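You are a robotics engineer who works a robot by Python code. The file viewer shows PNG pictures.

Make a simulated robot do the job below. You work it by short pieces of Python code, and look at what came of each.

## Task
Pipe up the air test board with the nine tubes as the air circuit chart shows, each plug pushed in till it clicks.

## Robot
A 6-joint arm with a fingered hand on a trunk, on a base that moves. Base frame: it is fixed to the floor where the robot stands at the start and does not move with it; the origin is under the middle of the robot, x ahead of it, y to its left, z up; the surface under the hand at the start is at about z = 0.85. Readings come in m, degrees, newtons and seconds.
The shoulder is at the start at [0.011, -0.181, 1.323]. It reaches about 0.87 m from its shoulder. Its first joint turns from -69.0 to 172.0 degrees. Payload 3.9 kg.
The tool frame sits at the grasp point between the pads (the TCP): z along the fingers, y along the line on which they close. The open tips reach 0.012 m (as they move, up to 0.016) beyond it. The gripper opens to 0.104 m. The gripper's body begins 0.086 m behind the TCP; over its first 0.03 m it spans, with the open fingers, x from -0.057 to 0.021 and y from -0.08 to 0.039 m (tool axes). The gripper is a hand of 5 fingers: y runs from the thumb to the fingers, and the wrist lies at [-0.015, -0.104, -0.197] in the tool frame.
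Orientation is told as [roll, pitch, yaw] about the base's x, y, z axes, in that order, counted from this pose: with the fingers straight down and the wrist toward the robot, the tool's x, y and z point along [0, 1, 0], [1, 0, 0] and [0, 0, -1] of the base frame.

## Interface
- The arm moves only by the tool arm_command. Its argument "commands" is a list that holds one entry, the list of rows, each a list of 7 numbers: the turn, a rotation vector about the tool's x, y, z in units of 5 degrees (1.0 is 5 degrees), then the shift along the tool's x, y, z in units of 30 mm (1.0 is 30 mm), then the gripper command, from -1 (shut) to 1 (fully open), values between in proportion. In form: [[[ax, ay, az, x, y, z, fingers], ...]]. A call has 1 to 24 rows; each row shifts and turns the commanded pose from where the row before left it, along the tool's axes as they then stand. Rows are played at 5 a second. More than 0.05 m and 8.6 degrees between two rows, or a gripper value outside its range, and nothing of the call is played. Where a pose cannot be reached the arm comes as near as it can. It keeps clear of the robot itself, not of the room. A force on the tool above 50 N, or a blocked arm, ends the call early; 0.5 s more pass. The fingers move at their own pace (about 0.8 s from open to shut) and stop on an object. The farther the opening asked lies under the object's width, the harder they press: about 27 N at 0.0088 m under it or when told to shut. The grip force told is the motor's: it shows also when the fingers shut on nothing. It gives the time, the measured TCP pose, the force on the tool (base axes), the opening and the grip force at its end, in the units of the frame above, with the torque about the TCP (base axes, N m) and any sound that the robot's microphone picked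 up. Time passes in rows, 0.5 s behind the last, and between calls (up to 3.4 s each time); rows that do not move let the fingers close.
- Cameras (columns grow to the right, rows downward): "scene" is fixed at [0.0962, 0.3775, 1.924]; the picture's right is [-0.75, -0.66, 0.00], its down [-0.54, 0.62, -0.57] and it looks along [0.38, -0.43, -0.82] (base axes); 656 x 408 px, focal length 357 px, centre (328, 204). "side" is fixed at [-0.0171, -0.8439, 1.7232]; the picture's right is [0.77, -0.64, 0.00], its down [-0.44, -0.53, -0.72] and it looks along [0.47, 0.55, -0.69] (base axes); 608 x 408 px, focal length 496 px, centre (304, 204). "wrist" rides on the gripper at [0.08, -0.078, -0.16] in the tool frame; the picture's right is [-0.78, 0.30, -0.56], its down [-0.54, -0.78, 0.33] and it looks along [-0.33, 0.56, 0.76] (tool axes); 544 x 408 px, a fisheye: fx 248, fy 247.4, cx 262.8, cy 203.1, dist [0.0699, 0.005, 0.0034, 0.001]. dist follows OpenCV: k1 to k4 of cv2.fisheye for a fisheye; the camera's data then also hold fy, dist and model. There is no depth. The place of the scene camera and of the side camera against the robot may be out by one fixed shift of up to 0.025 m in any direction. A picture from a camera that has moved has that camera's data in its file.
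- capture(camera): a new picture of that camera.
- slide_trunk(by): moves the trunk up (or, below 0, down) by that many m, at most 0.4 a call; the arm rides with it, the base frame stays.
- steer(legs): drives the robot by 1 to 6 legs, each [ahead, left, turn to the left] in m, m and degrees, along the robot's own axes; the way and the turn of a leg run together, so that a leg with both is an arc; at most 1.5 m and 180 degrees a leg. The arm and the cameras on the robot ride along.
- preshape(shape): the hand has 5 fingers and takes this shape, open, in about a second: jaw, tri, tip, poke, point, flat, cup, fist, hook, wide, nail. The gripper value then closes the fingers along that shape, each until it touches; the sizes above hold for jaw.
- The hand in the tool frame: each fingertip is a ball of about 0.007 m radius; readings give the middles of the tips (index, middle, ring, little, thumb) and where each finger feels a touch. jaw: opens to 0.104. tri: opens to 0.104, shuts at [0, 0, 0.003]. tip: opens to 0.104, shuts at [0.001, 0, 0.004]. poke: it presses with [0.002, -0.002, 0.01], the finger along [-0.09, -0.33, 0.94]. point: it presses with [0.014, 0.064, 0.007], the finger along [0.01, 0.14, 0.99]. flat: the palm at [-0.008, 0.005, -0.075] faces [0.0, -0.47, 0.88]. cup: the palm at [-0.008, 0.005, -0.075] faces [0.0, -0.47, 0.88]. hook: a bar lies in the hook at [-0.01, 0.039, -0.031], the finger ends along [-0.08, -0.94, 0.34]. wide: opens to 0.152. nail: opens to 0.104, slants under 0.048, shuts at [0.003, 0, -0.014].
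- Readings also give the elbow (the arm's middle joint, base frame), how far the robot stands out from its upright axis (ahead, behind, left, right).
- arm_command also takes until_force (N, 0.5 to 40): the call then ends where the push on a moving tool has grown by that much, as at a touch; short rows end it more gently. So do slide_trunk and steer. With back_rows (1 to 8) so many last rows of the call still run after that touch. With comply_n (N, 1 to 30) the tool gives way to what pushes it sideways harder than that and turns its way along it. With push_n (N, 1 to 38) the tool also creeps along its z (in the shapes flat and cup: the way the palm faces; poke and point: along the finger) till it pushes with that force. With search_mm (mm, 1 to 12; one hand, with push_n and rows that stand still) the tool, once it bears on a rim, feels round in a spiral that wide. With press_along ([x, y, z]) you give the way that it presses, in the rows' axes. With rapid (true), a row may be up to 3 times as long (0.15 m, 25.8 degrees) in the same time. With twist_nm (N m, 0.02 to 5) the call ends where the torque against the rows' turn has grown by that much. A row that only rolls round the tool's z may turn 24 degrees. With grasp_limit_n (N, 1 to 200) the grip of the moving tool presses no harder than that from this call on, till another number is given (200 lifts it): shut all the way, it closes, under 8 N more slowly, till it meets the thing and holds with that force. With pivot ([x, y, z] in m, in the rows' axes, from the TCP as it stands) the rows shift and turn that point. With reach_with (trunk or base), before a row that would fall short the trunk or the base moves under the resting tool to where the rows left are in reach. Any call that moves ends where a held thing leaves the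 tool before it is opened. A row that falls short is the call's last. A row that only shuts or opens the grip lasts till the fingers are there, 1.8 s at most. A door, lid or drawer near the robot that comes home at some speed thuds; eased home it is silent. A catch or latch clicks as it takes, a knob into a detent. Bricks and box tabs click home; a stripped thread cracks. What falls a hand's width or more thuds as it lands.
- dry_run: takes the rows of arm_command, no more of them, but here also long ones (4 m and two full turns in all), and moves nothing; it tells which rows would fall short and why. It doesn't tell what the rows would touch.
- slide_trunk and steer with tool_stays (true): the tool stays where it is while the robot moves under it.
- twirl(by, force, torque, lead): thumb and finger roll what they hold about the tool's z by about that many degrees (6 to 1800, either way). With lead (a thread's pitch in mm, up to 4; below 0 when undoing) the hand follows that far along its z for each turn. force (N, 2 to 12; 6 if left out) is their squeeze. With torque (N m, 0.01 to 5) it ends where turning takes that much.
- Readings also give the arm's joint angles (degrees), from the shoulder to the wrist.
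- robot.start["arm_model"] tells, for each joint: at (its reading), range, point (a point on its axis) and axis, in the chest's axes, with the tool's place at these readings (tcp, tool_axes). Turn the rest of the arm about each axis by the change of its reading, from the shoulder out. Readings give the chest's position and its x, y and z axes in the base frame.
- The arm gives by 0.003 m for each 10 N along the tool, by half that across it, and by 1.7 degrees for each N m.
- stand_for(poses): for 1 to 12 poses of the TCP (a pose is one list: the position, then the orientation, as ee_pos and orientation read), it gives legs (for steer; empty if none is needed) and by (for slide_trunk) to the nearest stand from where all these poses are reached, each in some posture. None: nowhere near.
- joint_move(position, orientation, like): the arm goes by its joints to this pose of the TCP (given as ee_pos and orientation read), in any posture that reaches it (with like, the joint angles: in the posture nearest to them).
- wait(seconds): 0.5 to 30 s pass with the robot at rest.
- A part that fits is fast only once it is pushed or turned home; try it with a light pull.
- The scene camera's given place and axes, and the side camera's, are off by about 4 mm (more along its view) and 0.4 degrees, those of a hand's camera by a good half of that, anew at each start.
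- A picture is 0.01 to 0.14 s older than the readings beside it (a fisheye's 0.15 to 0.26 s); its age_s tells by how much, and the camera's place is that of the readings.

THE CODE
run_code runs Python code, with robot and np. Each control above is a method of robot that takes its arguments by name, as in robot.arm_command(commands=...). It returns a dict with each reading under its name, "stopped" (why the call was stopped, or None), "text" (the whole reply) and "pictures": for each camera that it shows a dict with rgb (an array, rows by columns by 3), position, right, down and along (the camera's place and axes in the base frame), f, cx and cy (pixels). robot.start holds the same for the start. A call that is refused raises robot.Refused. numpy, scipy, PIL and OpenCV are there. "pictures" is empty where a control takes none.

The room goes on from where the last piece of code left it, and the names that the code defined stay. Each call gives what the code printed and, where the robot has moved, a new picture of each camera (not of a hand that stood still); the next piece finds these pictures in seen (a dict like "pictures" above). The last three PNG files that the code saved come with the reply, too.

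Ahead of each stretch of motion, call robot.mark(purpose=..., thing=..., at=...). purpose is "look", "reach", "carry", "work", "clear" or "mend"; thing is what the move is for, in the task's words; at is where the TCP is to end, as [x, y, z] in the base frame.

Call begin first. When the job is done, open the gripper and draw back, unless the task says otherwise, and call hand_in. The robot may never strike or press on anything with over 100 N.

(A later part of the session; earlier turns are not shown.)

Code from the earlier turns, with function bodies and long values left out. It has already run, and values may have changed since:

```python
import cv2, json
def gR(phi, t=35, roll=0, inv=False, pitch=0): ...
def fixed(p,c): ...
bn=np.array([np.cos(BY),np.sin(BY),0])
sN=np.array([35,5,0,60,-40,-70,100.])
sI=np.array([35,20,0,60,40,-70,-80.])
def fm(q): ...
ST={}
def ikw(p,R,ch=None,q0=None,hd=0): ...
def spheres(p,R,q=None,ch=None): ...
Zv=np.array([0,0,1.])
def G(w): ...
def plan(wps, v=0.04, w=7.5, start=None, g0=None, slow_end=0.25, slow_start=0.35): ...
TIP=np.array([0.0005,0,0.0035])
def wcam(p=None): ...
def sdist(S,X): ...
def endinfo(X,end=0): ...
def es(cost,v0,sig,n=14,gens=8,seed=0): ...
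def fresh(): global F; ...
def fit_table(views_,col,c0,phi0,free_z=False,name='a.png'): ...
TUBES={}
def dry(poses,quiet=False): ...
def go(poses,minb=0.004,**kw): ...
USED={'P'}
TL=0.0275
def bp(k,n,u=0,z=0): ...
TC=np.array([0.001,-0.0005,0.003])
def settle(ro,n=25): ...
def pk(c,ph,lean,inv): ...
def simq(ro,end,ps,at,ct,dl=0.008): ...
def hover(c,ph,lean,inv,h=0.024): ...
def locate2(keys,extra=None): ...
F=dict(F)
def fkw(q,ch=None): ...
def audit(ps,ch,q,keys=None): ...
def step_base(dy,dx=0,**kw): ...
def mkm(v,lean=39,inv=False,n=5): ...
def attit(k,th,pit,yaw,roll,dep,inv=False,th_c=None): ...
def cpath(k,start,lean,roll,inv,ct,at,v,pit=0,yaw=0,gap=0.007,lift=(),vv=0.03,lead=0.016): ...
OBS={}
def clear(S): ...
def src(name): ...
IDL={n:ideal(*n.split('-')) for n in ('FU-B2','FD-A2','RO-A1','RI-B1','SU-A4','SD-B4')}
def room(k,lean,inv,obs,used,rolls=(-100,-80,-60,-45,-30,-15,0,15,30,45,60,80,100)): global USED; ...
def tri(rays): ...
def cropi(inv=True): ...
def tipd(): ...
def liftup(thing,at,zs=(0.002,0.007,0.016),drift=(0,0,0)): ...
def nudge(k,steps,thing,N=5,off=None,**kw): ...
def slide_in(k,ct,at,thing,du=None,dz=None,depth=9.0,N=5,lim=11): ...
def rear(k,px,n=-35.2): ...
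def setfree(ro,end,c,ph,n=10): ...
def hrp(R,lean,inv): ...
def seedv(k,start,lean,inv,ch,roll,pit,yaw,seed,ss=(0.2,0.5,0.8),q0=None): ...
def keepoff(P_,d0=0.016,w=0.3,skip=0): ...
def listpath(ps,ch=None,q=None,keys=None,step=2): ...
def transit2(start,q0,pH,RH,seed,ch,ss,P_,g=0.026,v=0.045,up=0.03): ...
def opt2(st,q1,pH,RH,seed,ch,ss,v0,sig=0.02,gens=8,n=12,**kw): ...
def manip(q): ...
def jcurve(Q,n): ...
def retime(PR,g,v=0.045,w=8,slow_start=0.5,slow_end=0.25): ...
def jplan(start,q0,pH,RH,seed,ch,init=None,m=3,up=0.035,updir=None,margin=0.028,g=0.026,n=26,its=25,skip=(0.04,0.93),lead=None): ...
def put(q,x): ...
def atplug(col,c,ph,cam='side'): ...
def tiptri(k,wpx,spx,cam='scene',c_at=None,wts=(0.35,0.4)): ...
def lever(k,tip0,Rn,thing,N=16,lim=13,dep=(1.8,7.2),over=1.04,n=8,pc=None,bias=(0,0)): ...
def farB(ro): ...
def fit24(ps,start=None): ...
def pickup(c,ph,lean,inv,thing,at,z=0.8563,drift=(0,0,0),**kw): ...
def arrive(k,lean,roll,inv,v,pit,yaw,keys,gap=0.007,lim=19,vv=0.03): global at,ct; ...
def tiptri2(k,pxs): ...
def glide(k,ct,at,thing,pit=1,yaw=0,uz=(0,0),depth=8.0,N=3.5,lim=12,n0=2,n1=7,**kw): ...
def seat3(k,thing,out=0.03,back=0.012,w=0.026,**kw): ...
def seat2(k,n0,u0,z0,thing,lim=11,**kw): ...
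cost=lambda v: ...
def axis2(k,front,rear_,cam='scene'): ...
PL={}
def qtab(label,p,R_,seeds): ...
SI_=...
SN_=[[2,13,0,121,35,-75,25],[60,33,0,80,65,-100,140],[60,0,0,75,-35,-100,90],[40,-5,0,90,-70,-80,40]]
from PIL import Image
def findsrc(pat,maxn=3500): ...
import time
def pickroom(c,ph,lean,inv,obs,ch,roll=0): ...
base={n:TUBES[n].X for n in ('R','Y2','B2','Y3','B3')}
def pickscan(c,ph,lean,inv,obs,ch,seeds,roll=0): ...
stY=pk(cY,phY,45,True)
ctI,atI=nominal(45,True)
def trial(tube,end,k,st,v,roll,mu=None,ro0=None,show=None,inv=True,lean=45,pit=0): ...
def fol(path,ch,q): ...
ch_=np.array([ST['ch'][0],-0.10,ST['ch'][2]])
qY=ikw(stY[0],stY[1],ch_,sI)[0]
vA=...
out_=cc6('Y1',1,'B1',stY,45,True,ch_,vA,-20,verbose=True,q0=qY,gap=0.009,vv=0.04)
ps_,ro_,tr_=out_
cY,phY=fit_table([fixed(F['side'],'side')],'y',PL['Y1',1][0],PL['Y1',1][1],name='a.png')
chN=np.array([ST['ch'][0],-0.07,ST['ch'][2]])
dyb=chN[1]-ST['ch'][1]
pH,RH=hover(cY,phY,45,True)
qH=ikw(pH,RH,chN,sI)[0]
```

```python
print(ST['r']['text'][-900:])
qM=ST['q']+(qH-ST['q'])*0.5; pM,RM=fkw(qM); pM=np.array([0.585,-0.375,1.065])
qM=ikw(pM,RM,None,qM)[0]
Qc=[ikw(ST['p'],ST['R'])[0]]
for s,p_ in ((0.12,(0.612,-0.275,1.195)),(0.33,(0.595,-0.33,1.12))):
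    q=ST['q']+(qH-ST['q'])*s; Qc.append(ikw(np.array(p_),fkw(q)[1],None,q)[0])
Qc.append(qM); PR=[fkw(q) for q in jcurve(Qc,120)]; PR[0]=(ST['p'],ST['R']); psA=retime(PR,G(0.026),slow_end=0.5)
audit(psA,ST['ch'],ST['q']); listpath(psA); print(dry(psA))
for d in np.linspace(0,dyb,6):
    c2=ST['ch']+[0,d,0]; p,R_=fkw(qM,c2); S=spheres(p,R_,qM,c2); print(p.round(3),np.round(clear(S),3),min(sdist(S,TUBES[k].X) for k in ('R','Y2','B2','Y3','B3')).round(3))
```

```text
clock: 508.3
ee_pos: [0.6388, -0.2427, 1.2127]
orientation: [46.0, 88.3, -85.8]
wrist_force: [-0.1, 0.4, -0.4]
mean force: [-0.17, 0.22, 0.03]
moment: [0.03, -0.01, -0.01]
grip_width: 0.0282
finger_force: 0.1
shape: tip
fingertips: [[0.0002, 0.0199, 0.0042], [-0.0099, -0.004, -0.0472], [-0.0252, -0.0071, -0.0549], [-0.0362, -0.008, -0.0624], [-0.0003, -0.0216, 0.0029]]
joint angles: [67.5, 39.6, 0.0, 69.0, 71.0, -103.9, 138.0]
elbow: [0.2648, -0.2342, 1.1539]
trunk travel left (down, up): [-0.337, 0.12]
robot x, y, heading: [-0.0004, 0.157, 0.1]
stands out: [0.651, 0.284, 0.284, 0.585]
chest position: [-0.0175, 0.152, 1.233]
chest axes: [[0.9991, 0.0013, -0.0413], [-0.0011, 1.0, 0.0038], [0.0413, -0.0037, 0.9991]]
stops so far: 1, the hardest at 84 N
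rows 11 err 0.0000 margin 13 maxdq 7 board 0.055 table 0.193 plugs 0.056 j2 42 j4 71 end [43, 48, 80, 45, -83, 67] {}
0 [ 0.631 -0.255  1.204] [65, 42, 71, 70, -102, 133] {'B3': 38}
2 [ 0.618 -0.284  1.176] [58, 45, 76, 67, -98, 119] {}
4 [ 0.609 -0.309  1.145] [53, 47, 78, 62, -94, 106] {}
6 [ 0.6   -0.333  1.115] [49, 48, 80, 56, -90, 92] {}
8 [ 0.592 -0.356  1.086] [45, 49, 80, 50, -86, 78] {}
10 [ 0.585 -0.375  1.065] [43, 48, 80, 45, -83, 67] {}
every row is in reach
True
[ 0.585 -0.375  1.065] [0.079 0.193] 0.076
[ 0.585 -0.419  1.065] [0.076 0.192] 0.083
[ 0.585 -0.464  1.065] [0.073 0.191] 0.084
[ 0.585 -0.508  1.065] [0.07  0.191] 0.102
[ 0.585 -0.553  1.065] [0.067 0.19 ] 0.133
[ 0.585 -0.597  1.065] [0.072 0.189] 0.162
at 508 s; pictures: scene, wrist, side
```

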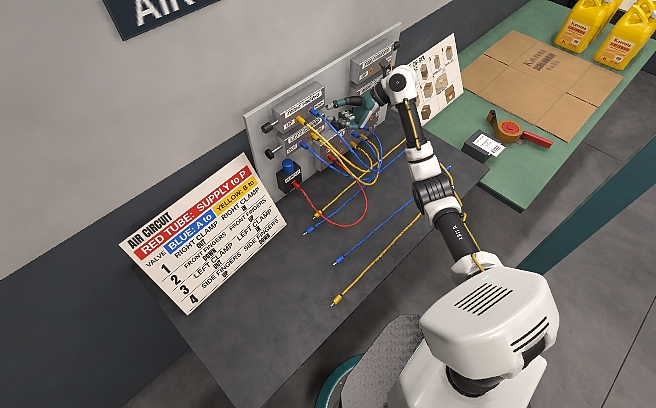

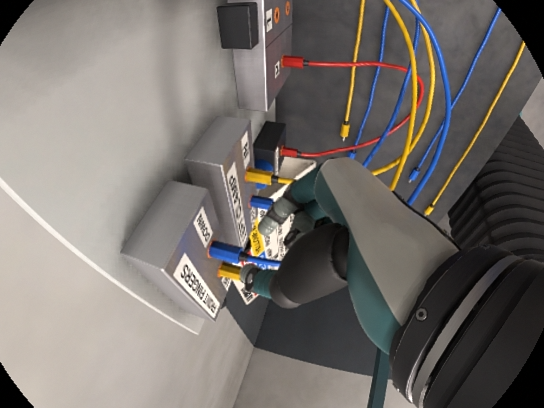

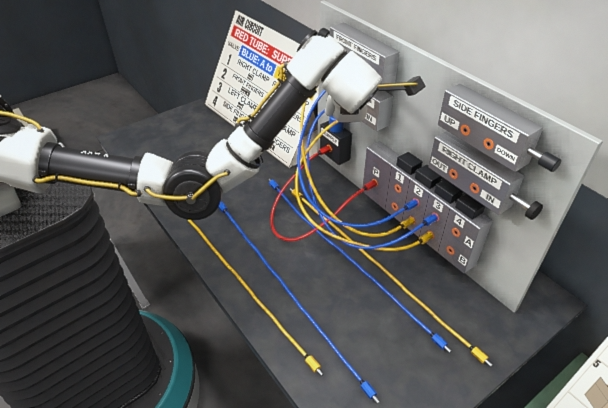

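```python
cpath1=cpath; SPLIT=[0]
def lift_ps(start,lean,inv,v1,lift=(0.003,0.009,0.016),vv=0.04):
    L=[(start[0]+Zv*z,start[1],-1) for z in lift]
    return L+plan([(np.array(m[0],float),m[1],-1) for m in mkm(v1,lean,inv,6)],v=vv,w=7.5,start=L[-1][:2] if L else start,g0=-1,slow_start=0.5 if L else 0.35,slow_end=0.2)
def cpath(k,start,lean,roll,inv,ct,at,v,pit=0,yaw=0,gap=0.007,lift=(),vv=0.03,lead=0.016):
    if not SPLIT[0]: return cpath1(k,start,lean,roll,inv,ct,at,v,pit,yaw,gap,lift,vv,lead)
    v=np.ravel(v); A=lift_ps(start,lean,inv,v[:6*SPLIT[0]],lift,vv)
    return A+cpath1(k,A[-1][:2],lean,roll,inv,ct,at,v[6*SPLIT[0]:],pit,yaw,gap,(),vv,lead)
def tailat(x,y,h0,h1,end=0,sx=0.012,sy=0.025):
    def f(ro):
        e=endinfo(ro.X,end); return ((e[0]-x)/sx)**2+((e[1]-y)/sy)**2+(max(0,h0-e[3],e[3]-h1)/12)**2+(max(0,e[2]-0.8595)/0.002)**2
    return f
stY=pk(cY,phY,45,True); qY=ikw(stY[0],stY[1],chN,sI)[0]; SPLIT[0]=3
vA=np.array([0.56,-0.71,0.98,-92,-18,35, 0.54,-0.75,1.30,-90,-40,58, 0.465,-0.685,1.445,-80,-45,60, 0.45,-0.50,1.33,-45,-60,52, 0.50,-0.39,1.19,-15,-60,38, 0.635,-0.355,1.04,-4,-30,0])
fY=tailat(0.45,-0.60,-100,-45)
cost=lambda v: cc6('Y1',1,'B1',stY,45,True,chN,v,-20,q0=qY,gap=0.009,vv=0.04,far=fY)
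t_=time.time(); best=es(cost,vA,[0.012,0.015,0.015,6,6,4]*2+[0.012,0.015,0.002,6,6,3]+[0.015,0.02,0.02,8,6,5]*2+[0.006,0.008,0.015,5,6,4],n=12,gens=7); print(best[0],best[1].round(3).tolist(),time.time()-t_)
out_=cc6('Y1',1,'B1',stY,45,True,chN,best[1],-20,q0=qY,gap=0.009,vv=0.04,far=fY,verbose=True)
```

```text
9.696750882793207 [0.562, -0.707, 0.993, -82.017, -27.294, 30.278, 0.518, -0.717, 1.296, -85.241, -40.364, 54.084, 0.445, -0.7, 1.448, -71.734, -44.342, 59.046, 0.455, -0.555, 1.324, -45.305, -53.142, 49.346, 0.485, -0.39, 1.176, -4.012, -63.909, 38.918, 0.636, -0.368, 1.038, -3.283, -38.238, 9.107] 65.77598357200623
cost 9.70 len 1.31 pen 0.00 hook 0.61 (up 0.000 hard 0.38) hand 0.00
 pivot [8, 11, 13, 14, 13, 13, 12, 11, 11, 10, 11, 12, 12, 12, 12, 12, 12, 12, 12, 14, 16, 17, 18, 15, 11, 8, 6, 4, 2, -1, -3, -5, -7, -6, -4, -2, 0, 0, -6, -8, -10] 
 other [-1, -1, -1, -2, -4, -5, -7, -9, -10, -12, -13, -13, -14, -14, -15, -16, -17, -17, -19, -21, -21, -12, -8, -6, -7, -10, -14, -15, -17, -18, -18, -19, -21, -23, -26, -28, -24, -19, -10, -12, -7] far end [  0.449  -0.594   0.858 -49.32 ]
 hand-tube [52, 47, 45, 48, 57, 71, 88, 106, 118, 132, 144, 157, 171, 181, 192, 201, 205, 208, 202, 194, 183, 171, 162, 152, 148, 150, 154, 129, 98, 72, 58, 56, 58, 54, 45, 22, 14, 12] 
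 plug-tube [222, 222, 225, 227, 232, 242, 257, 276, 298, 323, 350, 379, 409, 440, 472, 501, 522, 533, 514, 482, 449, 417, 385, 352, 315, 278, 241, 205, 172, 144, 122, 100, 76, 53, 37, 41, 42, 44] 
 tip [132, 132, 132, 132, 134, 135, 138, 141, 128, 120, 123, 129, 136, 144, 155, 173, 199, 228, 257, 279, 291, 280, 261, 242, 227, 214, 203, 192, 184, 177, 166, 150, 130, 107, 84, 54, 31, 18, 19, 16, 6] 
 own tube [53, 52, 51, 51, 50, 50, 49, 50, 50, 50, 50, 50, 49, 49, 49, 49, 49, 50, 53, 55, 54, 52, 50, 48, 46, 45, 43, 42, 40, 39, 39, 39, 40, 42, 43, 42, 42, 42] [('Y2', 15, [-0.03, -0.05, 0.12]), ('B2', 15, [-0.02, -0.02, 0.09]), ('Y3', 16, [-0.03, -0.09, 0.12])]
rows 41 err 0.0000 margin 10 maxdq 8 board 0.029 table 0.012 plugs 0.020 j2 -2 j4 58 end [37, 14, 88, 34, -85, -104] {'R': (13, 40), 'B1': (17, 0), 'B3': (11, 40)}
at 508 s; pictures: a.png
```

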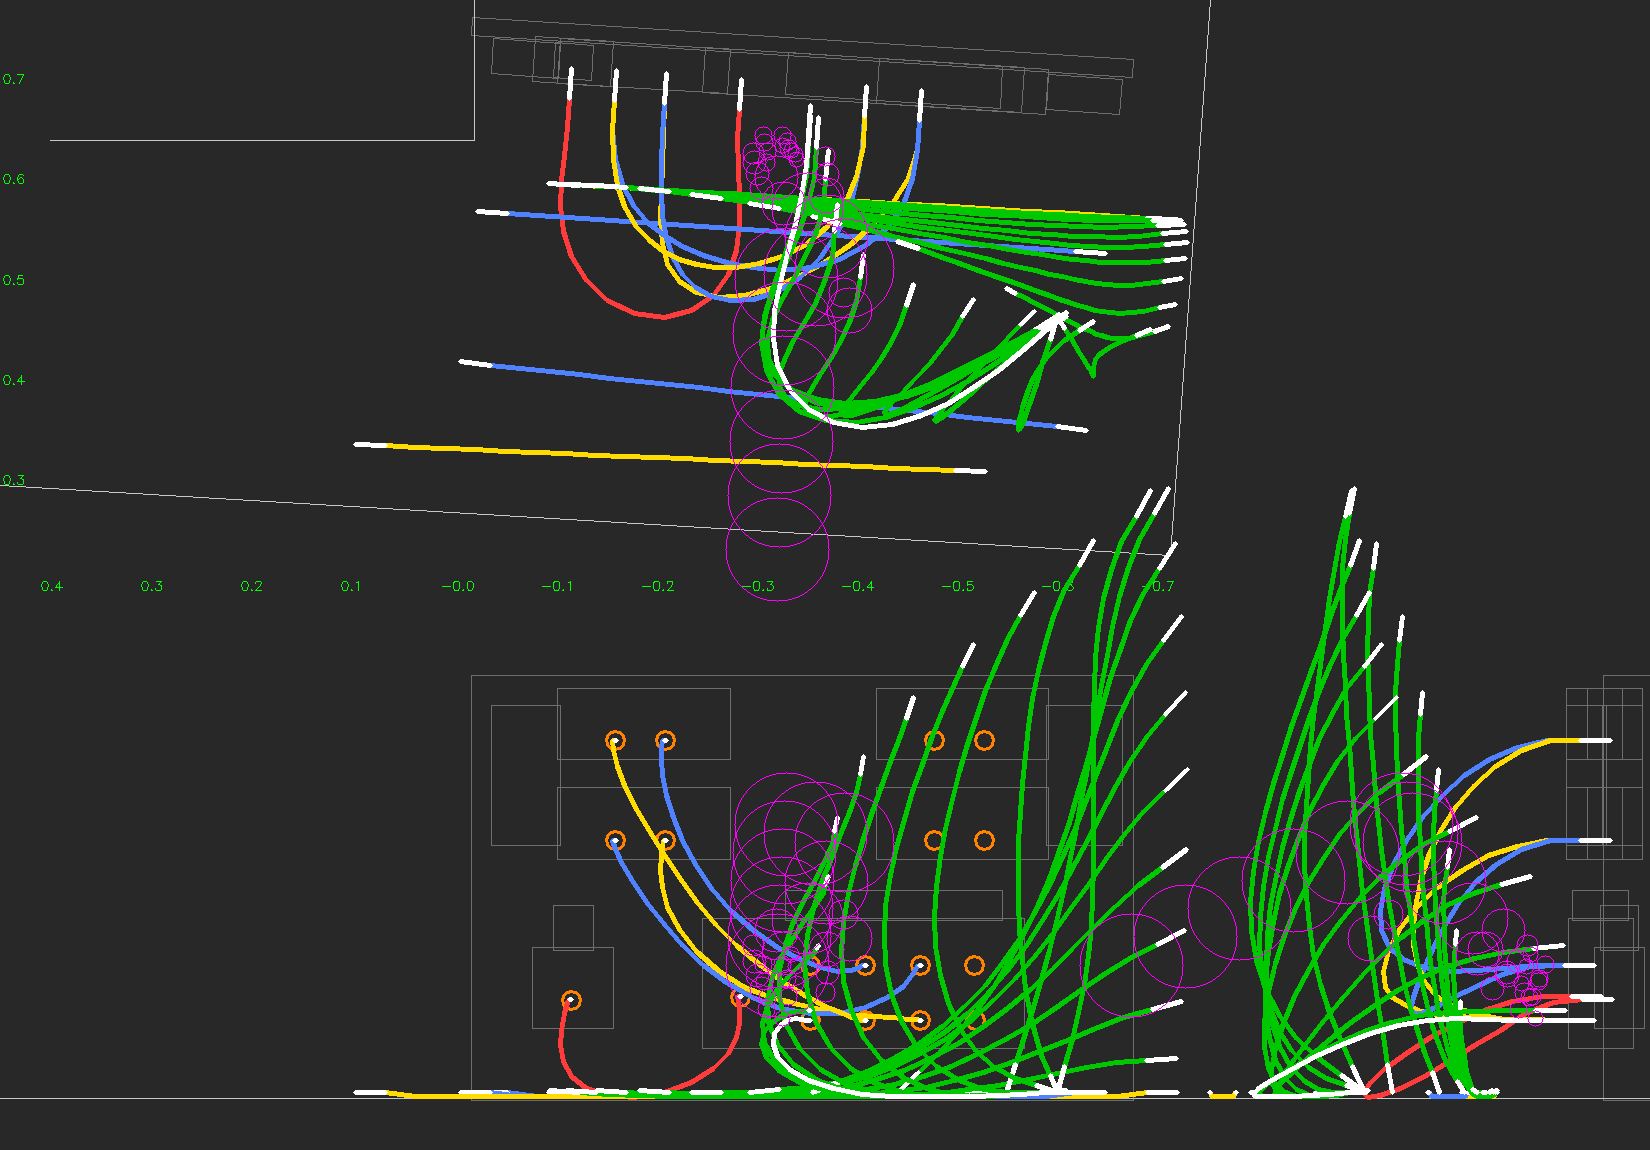

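```python
vY1=best[1].copy(); SPLIT[0]=0
roY=out_[1].copy(); roY.hold(1,bp('B1',-13.9),bn); settle(roY,10); e=endinfo(roY.X,0); print(e.round(3))
USED.add('B1')
st2=pk(e[:2],e[3],45,True); q2=ikw(st2[0],st2[1],chN,sI)[0]; print(fm(q2),manip(q2))
v2=[0.46,-0.58,0.93,-42,-25,18, 0.55,-0.55,1.08,-15,-70,22]
o2_=cc6('Y1',0,'RI',st2,45,True,chN,v2,-75,pit=0,q0=q2,gap=0.009,ro0=roY,verbose=True)
for pit_,ro_ in ((12,-75),(0,-60),(0,-90)):
    o3=cc6('Y1',0,'RI',st2,45,True,chN,v2,ro_,pit=pit_,q0=q2,gap=0.009,ro0=roY,verbose=True) if False else None
    ps=cpath('RI',st2,45,ro_,True,ctI,atI,v2,pit_,0,0.009,(0.003,0.009,0.016)); print(pit_,ro_,simq(roY,0,ps,atI,ctI,dl=0.012)[2][-4:].round().tolist())
USED.discard('B1')
```

```text
[  0.443  -0.6     0.858 -50.684]
[-29, 69, 100, 6, -14, 6] 0.04700740926886615
12 -75 [[15.0, -12.0], [15.0, -13.0], [15.0, -13.0], [15.0, -13.0]]
0 -60 [[17.0, -13.0], [17.0, -15.0], [18.0, -16.0], [18.0, -16.0]]
0 -90 [[11.0, -18.0], [9.0, -21.0], [8.0, -22.0], [8.0, -23.0]]
at 508 s; pictures: none, as the robot has not moved
```

```python
def tailmap(inv,lean,ch,pts_,hds,seed):
    for c in pts_:
        o=[]
        for h in hds:
            p,R_=pk(c,h,lean,inv); b=None
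            for s in seed:
                q,e=ikw(p,R_,ch,np.array(s,float))
                if e<0.002 and q[5]<0 and (b is None or manip(q)>manip(b)): b=q
            o.append('%4d:'%h+('   --   ' if b is None else '%s m%.2f'%(fm(b),manip(b))))
        print('inv' if inv else 'nrm',c,' '.join(o))
for y in (-0.07,-0.17):
    c2=np.array([chN[0],y,chN[2]]); print('chest',y)
    tailmap(True,45,c2,[(0.45,-0.6),(0.48,-0.55),(0.45,-0.66)],(-95,-75,-55,-35),SI_+[[10,40,0,90,0,-30,-10]])
    tailmap(False,34,c2,[(0.45,-0.6),(0.46,-0.5)],(-55,-30,0,30,60),SN_+[sN])
```

```text
chest -0.07
inv (0.45, -0.6)  -95:[3, 32, 98, -14, -65, 2] m0.37  -75:[-10, 46, 103, 2, -47, -3] m0.26  -55:[-23, 63, 102, 14, -23, -5] m0.10  -35:[-30, 90, 96, 143, -4, -118] m0.02
inv (0.48, -0.55)  -95:[10, 21, 95, -22, -67, -4] m0.41  -75:[0, 32, 103, -3, -55, -15] m0.37  -55:[-9, 47, 106, 19, -39, -26] m0.26  -35:[-15, 63, 104, 57, -24, -56] m0.16
inv (0.45, -0.66)  -95:[3, 41, 91, -6, -58, 4] m0.34  -75:[-11, 54, 95, 8, -38, -1] m0.21  -55:[-23, 68, 93, 26, -14, -13] m0.08  -35:[-20, 81, 84, 132, -19, -117] m0.07
nrm (0.45, -0.6)  -55:[25, 20, 74, -31, -105, 141] m0.38  -30:[11, 27, 91, -21, -92, 127] m0.39    0:[-7, 44, 102, -1, -69, 119] m0.28   30:[-25, 67, 99, 15, -33, 115] m0.10   60:[-18, 75, 90, 89, -22, 31] m0.13
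nrm (0.46, -0.5)  -55:[26, 7, 77, -43, -110, 141] m0.43  -30:[13, 10, 94, -38, -96, 123] m0.45    0:[0, 23, 108, -18, -79, 108] m0.37   30:[-14, 46, 112, 8, -54, 99] m0.24   60:[-18, 64, 105, 48, -29, 64] m0.15
chest -0.17
inv (0.45, -0.6)  -95:[5, 14, 104, -29, -71, -6] m0.41  -75:[-5, 25, 112, -10, -60, -15] m0.35  -55:[-15, 43, 115, 10, -43, -20] m0.23  -35:[-25, 63, 113, 32, -21, -32] m0.11
inv (0.48, -0.55)  -95:[11, 3, 99, -38, -69, -9] m0.41  -75:[3, 11, 109, -18, -62, -24] m0.40  -55:[-4, 25, 115, 7, -54, -36] m0.34  -35:[-10, 43, 116, 35, -41, -50] m0.28
inv (0.45, -0.66)  -95:[4, 26, 101, -19, -68, -1] m0.39  -75:[-8, 39, 108, -2, -53, -7] m0.30  -55:[-20, 57, 108, 12, -31, -10] m0.15  -35:[-32, 74, 104, 35, -6, -26] m0.04
nrm (0.45, -0.6)  -55:[24, 7, 80, -43, -110, 141] m0.45  -30:[12, 11, 96, -38, -96, 123] m0.45    0:[-2, 24, 110, -18, -79, 109] m0.35   30:[-17, 49, 113, 7, -53, 103] m0.22   60:[-23, 68, 106, 44, -24, 71] m0.11
nrm (0.46, -0.5)  -55:[25, -7, 78, -56, -112, 143] m0.44  -30:[14, -7, 95, -55, -95, 122] m0.49    0:[2, 0, 110, -38, -79, 98] m0.40   30:[-6, 19, 119, -6, -67, 83] m0.33   60:[-11, 44, 117, 31, -49, 64] m0.27
at 508 s; pictures: none, as the robot has not moved
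```

```python
ys=[-0.07,-0.10,-0.12,-0.14,-0.17]; print(' '*18,ys)
for n in ('Y1','B1','Y4','B4'): qtab(n+'_R inv',*pk(*PL[n,1],45,True),SI_)
qtab('tail inv -60',*pk((0.47,-0.6),-60,45,True),SI_); qtab('tail nrm -50',*pk((0.45,-0.6),-50,34,False),SN_)
for k,r_ in (('B1',-20),('A1',-35),('RI',-75),('RO',-75),('B4',0),('B4',10),('A4',15),('A4',25)): qtab('%s inv %d'%(k,r_),*attit(k,45,0,0,r_,5,True),SI_)
for k,r_ in (('RI',-60),('RO',-60),('RI',77),('SU',85),('SD',85),('SD',65),('SD',-70),('SU',-70)): qtab('%s nrm %d'%(k,r_),*attit(k,34,0,0,r_,5,False),SN_)
for c,h in (((0.37,-0.27),80),((0.37,-0.2),90),((0.33,-0.25),90),((0.37,-0.33),65),((0.40,-0.15),90)): qtab('t %.2f %.2f %d'%(*c,h),*pk(c,h,34,False),SN_)
USED.update(['B1']); rl=(-90,-75,-60,-45,60,77,90)
room('RI',34,False,{**base,'own':IDL['RI-B1'].X},[],rl); room('RO',34,False,{**base,'own':IDL['RO-A1'].X,'y':IDL['RI-B1'].X},['RI','A1'],rl); room('RO',45,True,{**base,'own':IDL['RO-A1'].X,'y':IDL['RI-B1'].X},['RI','A1'],rl); USED.discard('B1')
```

```text
[-0.07, -0.1, -0.12, -0.14, -0.17]
Y1_R inv            30, 57, -14    28, 63, -12    26, 66, -11    24, 69, -10    21, 72,  -9 
B1_R inv            27, 78,  -8    24, 81,  -7    21, 83,  -7    19, 84,  -8    15, 86,  -8 
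Y4_R inv            30,127,  11    17,128,   1     9,129,  -4     2,129, -10  ! -9,128, -16 
B4_R inv            54,113,  29    44,116,  21    38,117,  15    31,119,  10    22,120,   3 
tail inv -60        53,101, -16    48,104, -17    45,107, -18    41,109, -20    34,112, -24 
tail nrm -50        20, 77, 137    17, 80, 137    14, 81, 137    11, 82, 137     7, 83, 136 
B1 inv -20          13, 83,-105     9, 85,-104     6, 86,-104     3, 86,-103    -1, 86,-103 
A1 inv -35           5, 85,-111     1, 86,-110    -1, 86,-110    -4, 86,-110    -9, 85,-110 
RI inv -75          13, 77,-138     9, 79,-138     7, 80,-138     4, 81,-137     0, 81,-137 
RO inv -75           7, 79,-137     3, 80,-137     0, 80,-137    -2, 80,-136    -6, 80,-135 
B4 inv 0            36, 48,-124    35, 59,-117    34, 64,-114    33, 69,-110    30, 75,-106 
B4 inv 10         ! 36, 21,-136    36, 48,-122    36, 55,-117    35, 61,-113    33, 69,-108 
A4 inv 15         ! 39, 32,-125    39, 51,-115    38, 58,-110    38, 64,-107    36, 71,-102 
A4 inv 25               --       ! 39, 36,-120    39, 48,-114    39, 56,-110    37, 65,-105 
RI nrm -60          11, 64,  97     7, 65,  96     5, 66,  95     3, 66,  95     0, 66,  94 
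RO nrm -60           5, 65,  96     2, 65,  95     0, 65,  95    -2, 65,  95    -6, 65,  95 
RI nrm 77         ! 37, 37, 104    37, 53, 114    37, 60, 119    36, 66, 123    34, 73, 128 
SU nrm 85           36, 49, 122    35, 60, 129    34, 65, 133    33, 70, 137    31, 76, 141 
SD nrm 85               --         36, 40, 116    36, 51, 123    36, 58, 128    35, 67, 134 
SD nrm 65         ! 32, 35, 103  ! 32, 50, 111* ! 31, 57, 115* ! 30, 62, 119* ! 28, 69, 124*
SD nrm -70          13, 68,  87     9, 69,  85     7, 70,  85     4, 70,  84     0, 71,  84 
SU nrm -70           7, 69,  85     3, 70,  84     0, 70,  84    -1, 70,  84    -5, 69,  84 
t 0.37 -0.27 80     31,134,  43    17,136,  35     8,136,  30  !  0,136,  24  !-12,136,  16 
t 0.37 -0.20 90      9,134,  22  ! -2,134,  15  !-10,134,  10  !-18,133,   5*       --      
t 0.33 -0.25 90     37,138,  37  ! 21,140,  29* ! 11,140,  23* !  1,140,  17* !-12,140,   8*
t 0.37 -0.33 65     43,132,  71    28,135,  58    19,136,  51     9,137,  44  ! -3,137,  34 
t 0.40 -0.15 90   ! -9,129,  12  !-19,128,   6*       --             --             --      
RI nrm 34 -90:b22 p48 B3 -26 | -75:b22 p79 own 9 | -60:b22 p98 own 10 | -45:b22 p109 own 10 | 60:b22 p126 own 6 | 77:b22 p118 own 3 | 90:b22 p113 own 1
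RO nrm 34 -90:b22 p45 Y3 -22 | -75:b22 p46 Y3 -6 | -60:b22 p40 B3 9 | -45:b22 p33 own 10 | 60:x | 77:b22 p13 y -10 | 90:b22 p15 own -2
RO inv 45 -90:b15 p49 own 14 | -75:b15 p53 own 14 | -60:b15 p47 own 14 | -45:b15 p40 own 14 | 60:b15 p9 y -6 | 77:x | 90:x
at 508 s; pictures: none, as the robot has not moved
```

```python
dyb=-0.125-ST['ch'][1]
for d in np.linspace(0,dyb,6):
    c2=ST['ch']+[0,d,0]; p,R_=fkw(qM,c2); S=spheres(p,R_,qM,c2); print(p.round(3),np.round(clear(S),3))
robot.mark(purpose='reach',thing='yellow tube plug',at=[float(x) for x in pH])
r=go(psA)
if r and not r['stopped']:
    r=step_base(dyb); print(r['stopped'],ST['p'],ST['ch'],ST['hd'])
```

```text
[ 0.585 -0.375  1.065] [0.079 0.193]
[ 0.585 -0.43   1.065] [0.075 0.192]
[ 0.585 -0.486  1.065] [0.071 0.191]
[ 0.585 -0.541  1.065] [0.068 0.19 ]
[ 0.585 -0.597  1.065] [0.072 0.189]
[ 0.585 -0.652  1.065] [0.074 0.188]
rows 11 ikerr 0.0000 limit margin 13 maxdq 7 board 0.055 table 0.193 min j4 71 min|j6| 83 end [43, 48, 80, 45, -83, 67]
t 510.9 p [0.5833, -0.3763, 1.0632] o [38.7, 15.8, -57.3] F [-0.9, -0.1, 0.2] w 0.0282 0.0 q [43, 48, 81, 44, -84, 67] | joints allow a turn about the tool's z of: [60.0, -90.0] / stops so far: 1, the hardest at 84 N
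   off goal mm [-1.7 -1.3 -1.8] deg [-0.4 -0.   0.3]
t 513.7 p [0.5787, -0.6536, 1.0633] o [38.8, 15.9, -57.8] F [1.3, -0.5, -0.3] w 0.0282 0.1 q [43, 48, 81, 44, -84, 67] | stops so far: 1, the hardest at 84 N
base [-0.0021, -0.1142, 0.1] [-0.0176, -0.1217, 1.2328]
None [ 0.5787 -0.6536  1.0633] [-0.0176 -0.1217  1.2328] 0.1
at 514 s; pictures: scene, wrist, side
```

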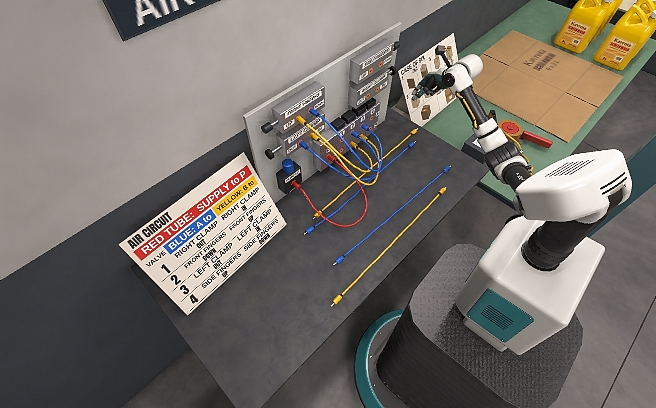

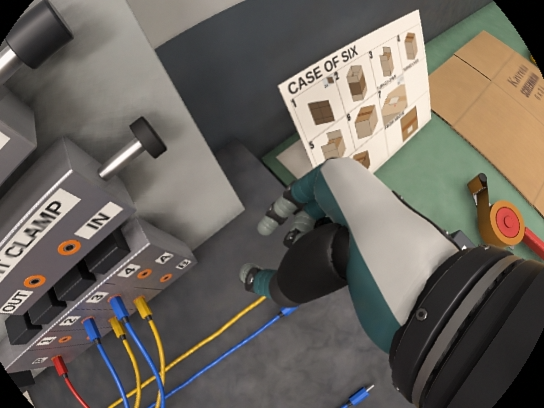

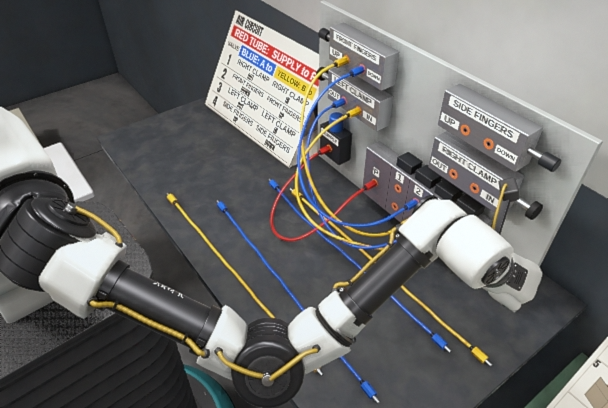

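```python
fresh(); sc_,sd_=fixed(F['scene'],'scene'),fixed(F['side'],'side')
print(ST['r']['ee_pos']); locate2(['RO','RI','A4','B4'])
cY,phY=fit_table([sc_,sd_],'y',cY,phY,name='a.png')
cB,phB=fit_table([sc_,sd_],'b',*PL['B1',1],name='b.png')
pH,RH=hover(cY,phY,45,True)
psT=fit24(jplan((ST['p'],ST['R']),ST['q'],pH,RH,ikw(pH,RH,None,sI)[0],ST['ch'],m=1,init=[0.572,-0.685,0.985])); print(dry(psT))
```

```text
[0.5787, -0.6536, 1.0633]
hand [ 0.5787 -0.6504  1.0632] shift [-0.6  2.3 -0. ] ['RO', 'RI', 'A4', 'B4']
plug [ 0.5631 -0.6935  0.8588] heading -91.9 [0.2 0.  0. ]
plug [ 0.5284 -0.6259  0.8588] heading -93.0 [ 0.2  0.2 -0.2]
cost 2.35 len 0.18 min manip 0.245
rows 15 err 0.0000 margin 32 maxdq 7 board 0.082 table 0.034 plugs 0.114 j2 27 j4 70 end [29, 27, 70, -12, -55, -14] {}
0 [ 0.578 -0.653  1.048] [41, 48, 80, 42, -83, 63] {}
2 [ 0.577 -0.661  1.012] [40, 44, 79, 32, -80, 49] {}
4 [ 0.574 -0.669  0.982] [38, 40, 78, 24, -77, 36] {}
6 [ 0.57  -0.677  0.958] [36, 37, 77, 15, -73, 24] {}
8 [ 0.567 -0.684  0.938] [34, 34, 76, 8, -69, 12] {}
10 [ 0.565 -0.689  0.921] [32, 32, 74, 0, -65, 1] {}
12 [ 0.563 -0.692  0.905] [30, 29, 73, -7, -59, -9] {}
14 [ 0.563 -0.691  0.886] [29, 27, 70, -12, -55, -14] {}
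every row is in reach
True
at 514 s; pictures: scene, wrist, side, a.png, b.png
```

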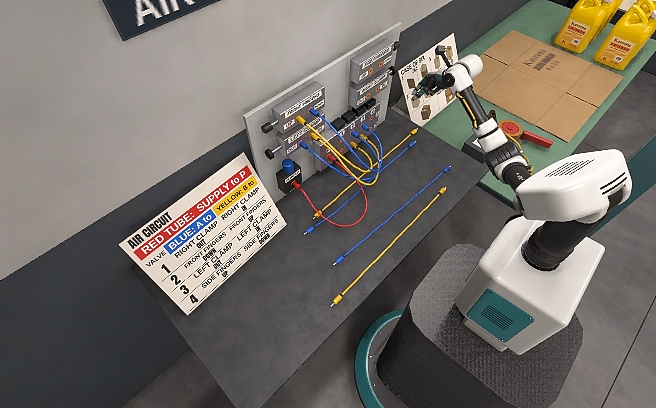

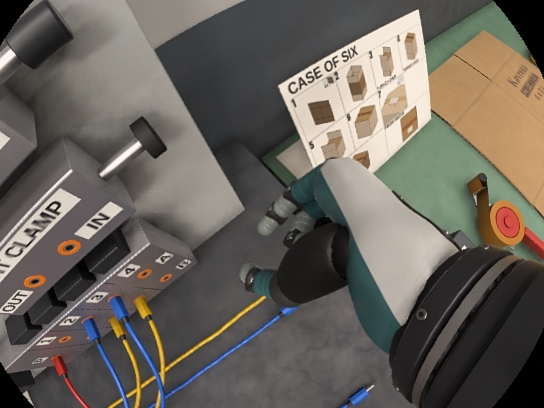

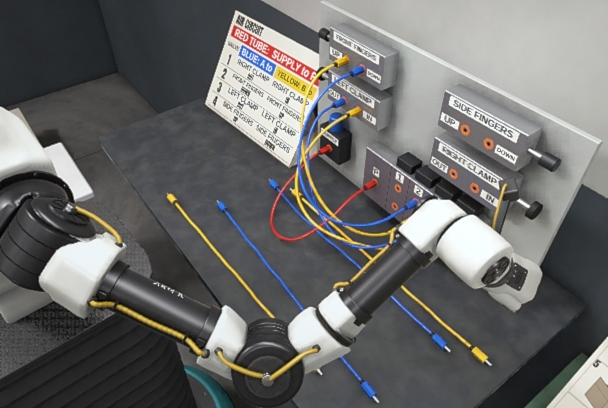

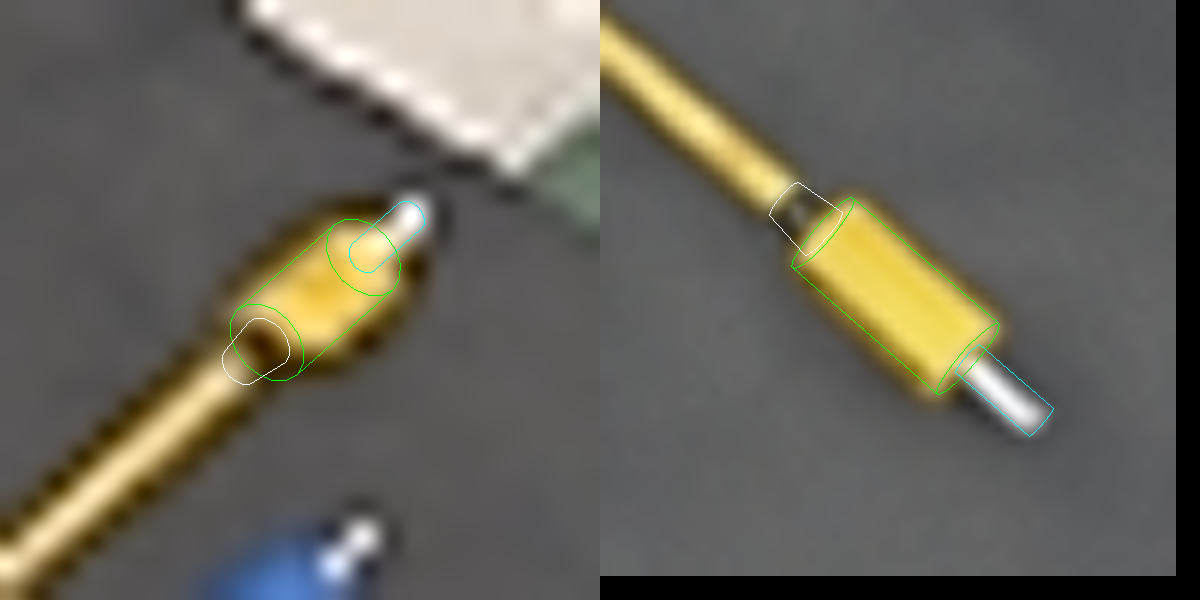

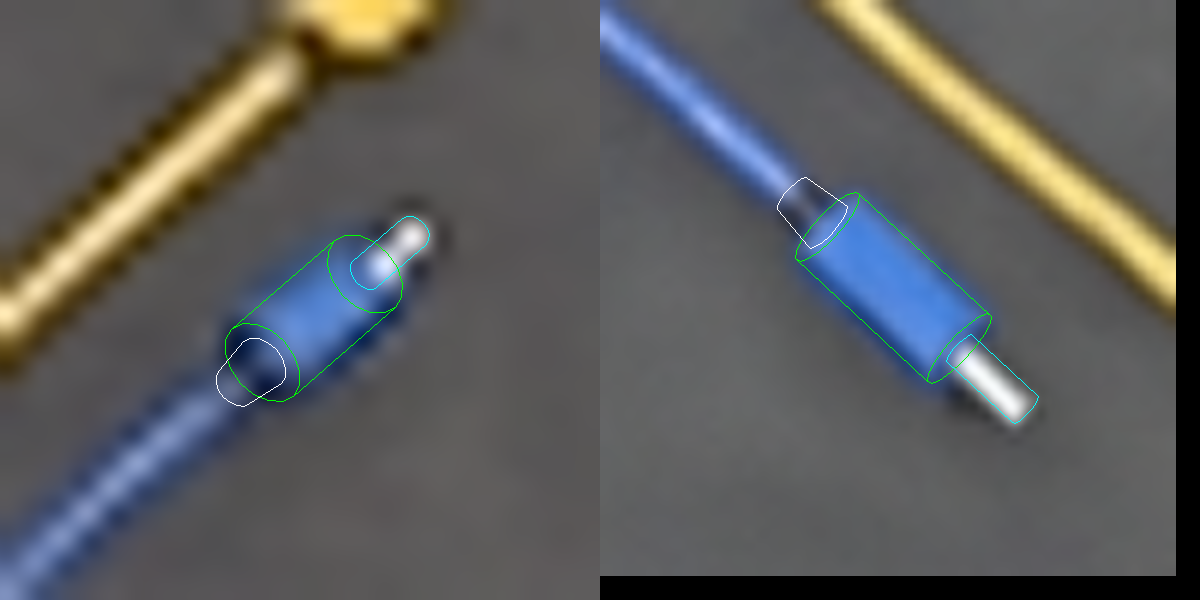

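```python
import inspect
def ray(p,uv):
    if 'dist' in p and p.get('dist') is not None:
        K=np.array([[p['f'],0,p['cx']],[0,p['fy'],p['cy']],[0,0,1.]]); n=cv2.fisheye.undistortPoints(np.array([[uv]],float),K,np.array(p['dist'],float))[0,0]
    else: n=np.array([(uv[0]-p['cx'])/p['f'],(uv[1]-p['cy'])/p['f']])
    d=np.array(p['along'])+n[0]*np.array(p['right'])+n[1]*np.array(p['down']); return d/np.linalg.norm(d)
def tri_(obs):
    A=sum(np.eye(3)-np.outer(d,d) for o,d in obs); b=sum((np.eye(3)-np.outer(d,d))@o for o,d in obs); X=np.linalg.solve(A,b); return X,[round(float(np.linalg.norm(np.cross(X-o,d))),3) for o,d in obs]
wc=wcam(F['wrist'])
print('top-left',tri_([(np.array(sc_['position']),ray(sc_,(398.5,66))),(np.array(wc['position']),ray(wc,(276,84)))]))
print('top-right',tri_([(np.array(sc_['position']),ray(sc_,(453,33))),(np.array(wc['position']),ray(wc,(418,11)))]))
d=ray(sc_,(422,127)); o=np.array(sc_['position']); 
for z in (0.85,0.8,0.75): print('bottom-left',o+d*(z-o[2])/d[2])
Image.fromarray(F['scene']['rgb'][10:170,360:520]).resize((960,960),Image.LANCZOS).save('a.png')
```

```text
top-left (array([ 0.7572, -0.8231,  1.011 ]), [0.007, 0.007])
top-right (array([ 0.7526, -1.2906,  0.9636]), [0.002, 0.002])
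bottom-left [ 0.5567 -0.7517  0.85  ]
bottom-left [ 0.5778 -0.8045  0.8   ]
bottom-left [ 0.599  -0.8573  0.75  ]
at 514 s; pictures: a.png
```

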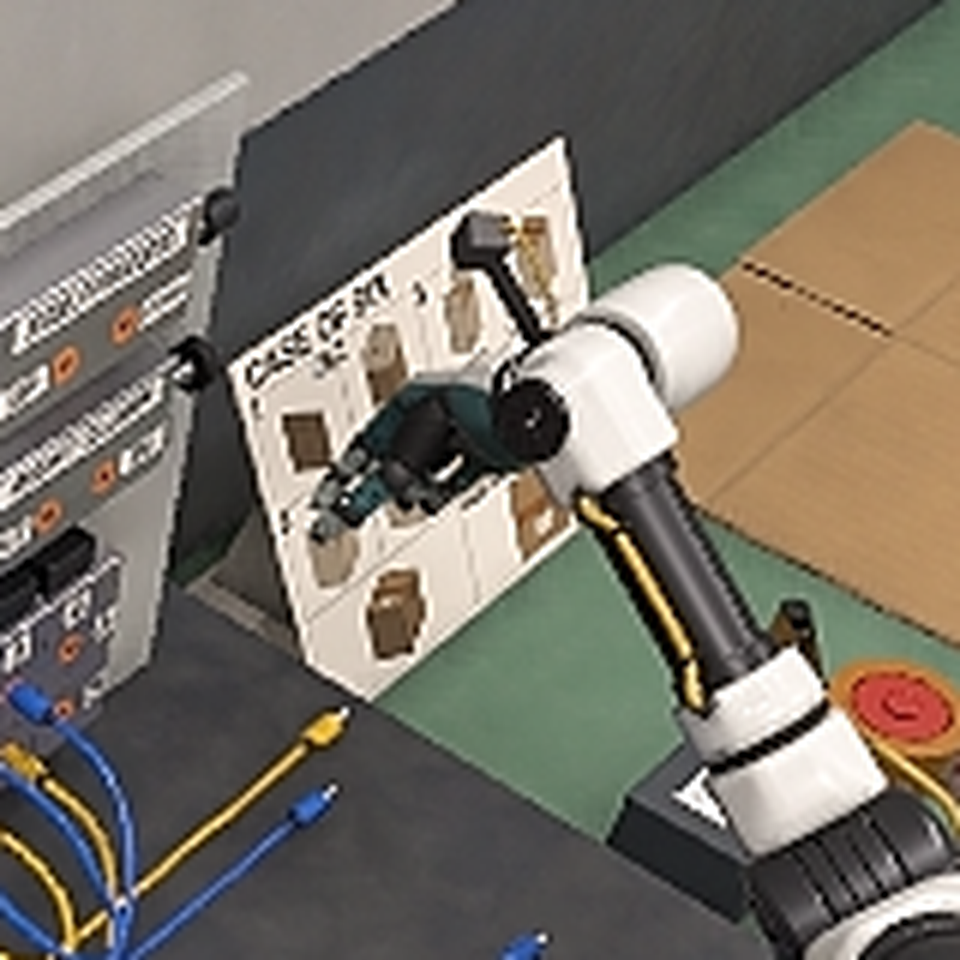

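```python
robot.mark(purpose='reach',thing='yellow tube plug',at=[float(x) for x in pH])
r=go(psT)
if r and not r['stopped']:
    cW,phW,X_=atplug('y',cY,phY,'side'); print(cW,phW,X_,cY,phY)
```

```text
rows 15 ikerr 0.0000 limit margin 32 maxdq 7 board 0.082 table 0.034 min j4 70 min|j6| 55 end [29, 27, 70, -12, -55, -14]
t 517.7 p [0.5625, -0.6952, 0.8873] o [-45.0, 0.2, -2.1] F [-0.1, 0.0, 0.4] w 0.0282 0.0 q [29, 27, 70, -12, -55, -14] | joints allow a turn about the tool's z of: [90.0, -70.0] / stops so far: 1, the hardest at 84 N
   off goal mm [-0.6 -3.8  1.7] deg [ 0.   0.2 -0.2]
plug [ 0.5612 -0.6855  0.8588] heading -92.5 [-1.8  8.  -0.5]
refined [ 0.5617 -0.6868  0.8585] heading -92.4 [ 0.4 -1.3  0.1  2.3 -0.  -0.3] cost 0.22
tri [ 0.5645 -0.693   0.8556] [0.2, 0.6]
[ 0.5617 -0.6868  0.8585] -92.3777592694216 [ 0.5645 -0.693   0.8556] [ 0.5631 -0.6935  0.8588] -91.91983500623701
at 518 s; pictures: scene, wrist, side, b.png, a.png
```

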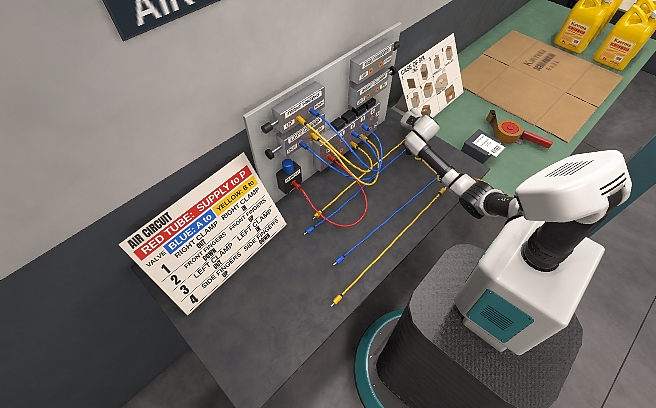

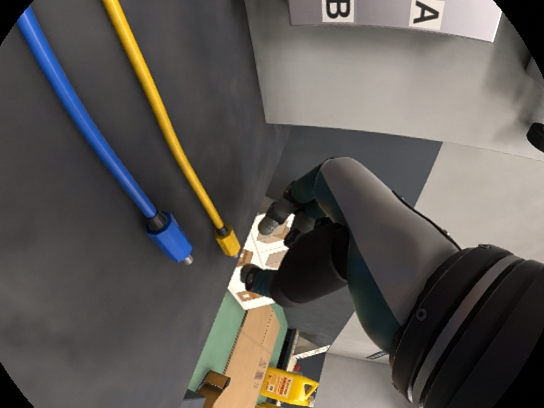

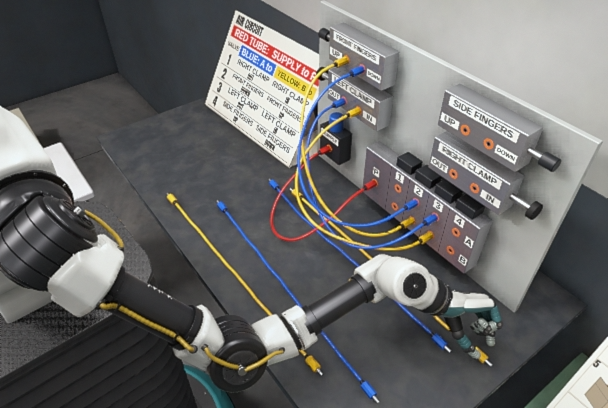

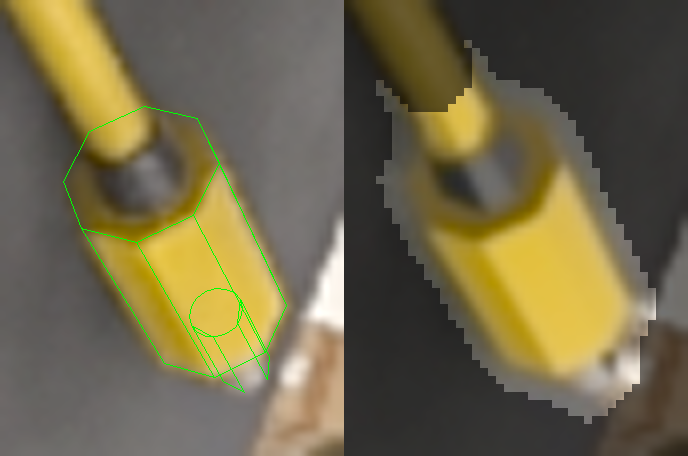

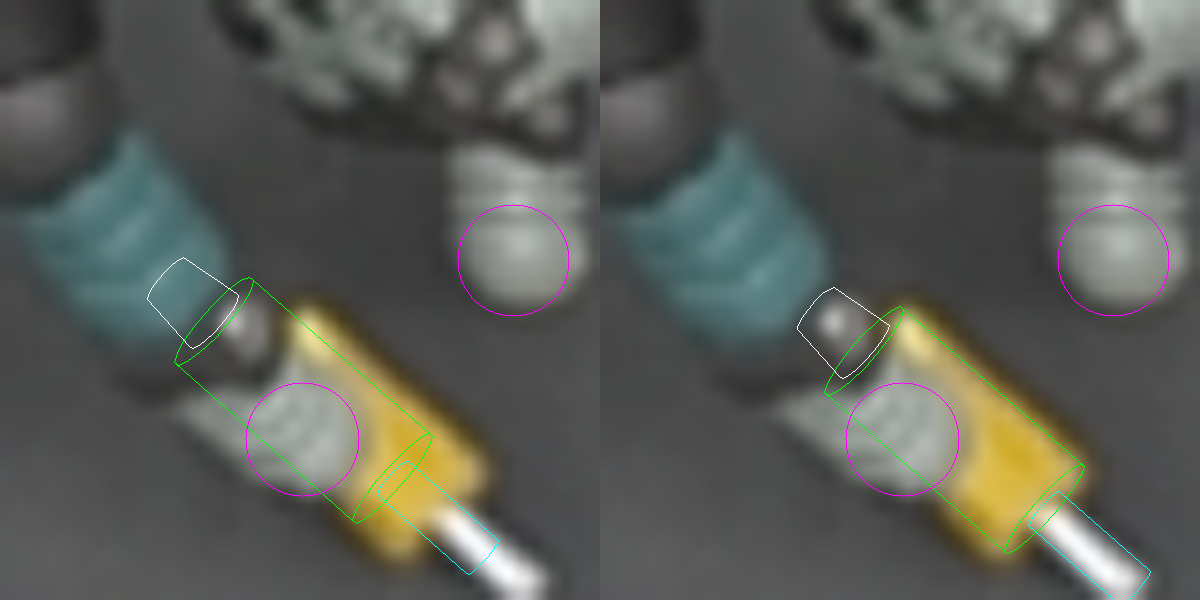

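```python
cP=np.array([0.5636,-0.6933]); phP=-92.1
setfree(TUBES['Y1'],1,cP,phP)
stY=pk(cP,phP,45,True); qY=ikw(stY[0],stY[1],None,sI)[0]; SPLIT[0]=3; chN=ST['ch'].copy()
vA=vY1.copy(); vA[[6,12,18]]+=[0.015,0.025,0.02]; vA[13]+=0.015
fY=tailat(0.475,-0.585,-100,-35)
cost=lambda v: cc6('Y1',1,'B1',stY,45,True,chN,v,-20,q0=qY,gap=0.009,vv=0.04,far=fY)
t_=time.time(); best=es(cost,vA,[0.008,0.01,0.012,5,5,4]*2+[0.008,0.012,0.001,6,6,3]+[0.012,0.015,0.015,7,6,4]*2+[0.005,0.006,0.012,4,5,4],n=12,gens=7); print(best[0],best[1].round(3).tolist(),time.time()-t_)
out_=cc6('Y1',1,'B1',stY,45,True,chN,best[1],-20,q0=qY,gap=0.009,vv=0.04,far=fY,verbose=True); vY1=best[1].copy(); SPLIT[0]=0
listpath(out_[0],chN,qY,step=3)
```

```text
9.138265237536004 [0.575, -0.713, 0.985, -63.952, -24.156, 27.737, 0.538, -0.718, 1.288, -89.92, -42.417, 58.426, 0.484, -0.69, 1.447, -66.288, -53.627, 61.841, 0.471, -0.554, 1.3, -43.161, -50.23, 46.989, 0.485, -0.451, 1.199, -6.553, -62.369, 47.228, 0.638, -0.366, 1.027, -0.348, -41.725, 7.148] 60.38688898086548
cost 9.14 len 1.28 pen 0.00 hook 0.54 (up 0.000 hard 0.37) hand 0.00
 pivot [8, 11, 13, 13, 13, 12, 11, 11, 10, 10, 10, 10, 9, 10, 10, 9, 9, 9, 8, 9, 11, 15, 19, 18, 14, 11, 7, 3, -2, -6, -9, -10, -9, -7, -4, -1, -1, -3, -8, -11] 
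 other [-1, -1, -1, -3, -6, -9, -11, -13, -15, -15, -15, -14, -13, -13, -14, -14, -15, -16, -18, -19, -23, -14, -10, -7, -6, -8, -9, -10, -10, -11, -13, -16, -20, -24, -27, -24, -19, -18, -12, -8] far end [  0.476  -0.58    0.858 -40.936]
 hand-tube [58, 60, 63, 69, 77, 87, 99, 111, 117, 126, 136, 145, 157, 165, 174, 181, 183, 184, 175, 163, 152, 144, 141, 141, 149, 156, 154, 124, 99, 80, 69, 61, 49, 38, 21, 14, 12] 
 plug-tube [222, 223, 226, 229, 233, 242, 255, 272, 293, 316, 342, 369, 397, 427, 458, 486, 507, 518, 497, 464, 429, 395, 362, 329, 297, 260, 222, 187, 153, 121, 92, 64, 43, 35, 43, 42, 44] 
 tip [131, 131, 131, 130, 130, 130, 130, 131, 121, 110, 110, 114, 119, 125, 133, 149, 172, 200, 229, 250, 262, 251, 230, 212, 199, 190, 181, 175, 169, 155, 136, 114, 89, 68, 47, 26, 17, 18, 16, 6] 
 own tube [52, 51, 50, 49, 48, 48, 48, 48, 49, 49, 49, 49, 49, 48, 48, 47, 48, 48, 52, 55, 55, 54, 51, 49, 47, 44, 42, 40, 39, 38, 38, 39, 41, 43, 42, 42, 42] [('Y2', 15, [-0.03, -0.04, 0.12]), ('B2', 15, [-0.02, -0.02, 0.08]), ('Y3', 16, [-0.03, -0.09, 0.12])]
rows 40 err 0.0000 margin 11 maxdq 9 board 0.029 table 0.012 plugs 0.020 j2 -7 j4 65 end [37, 6, 90, 25, -86, -104] {'R': (13, 39), 'B1': (17, 0), 'B3': (11, 39)}
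0 [ 0.564 -0.692  0.863] [29, 26, 66, -14, -51, -12] {}
3 [ 0.565 -0.695  0.891] [29, 27, 69, -14, -54, -18] {}
6 [ 0.568 -0.705  0.965] [32, 27, 74, -20, -58, -38] {}
9 [ 0.563 -0.714  1.075] [39, 25, 75, -34, -65, -53] {}
12 [ 0.549 -0.716  1.19 ] [52, 22, 66, -54, -70, -57] {}
15 [ 0.526 -0.71   1.304] [61, 22, 66, -63, -71, -67] {}
18 [ 0.496 -0.696  1.412] [68, 22, 75, -60, -70, -85] {}
21 [ 0.483 -0.675  1.43 ] [67, 21, 84, -53, -73, -96] {}
24 [ 0.477 -0.595  1.344] [53, 13, 110, -41, -85, -107] {}
27 [ 0.477 -0.512  1.258] [39, 2, 128, -33, -85, -117] {}
30 [ 0.514 -0.441  1.171] [29, -7, 131, -22, -83, -127] {}
33 [ 0.583 -0.396  1.087] [34, -6, 116, -10, -92, -122] {}
36 [ 0.632 -0.363  0.993] [39, 0, 97, 10, -93, -112] {'B3': 38}
39 [ 0.643 -0.356  0.932] [37, 6, 90, 25, -86, -104] {'R': 13, 'B3': 11, 'Y3': 31}
at 518 s; pictures: a.png
```

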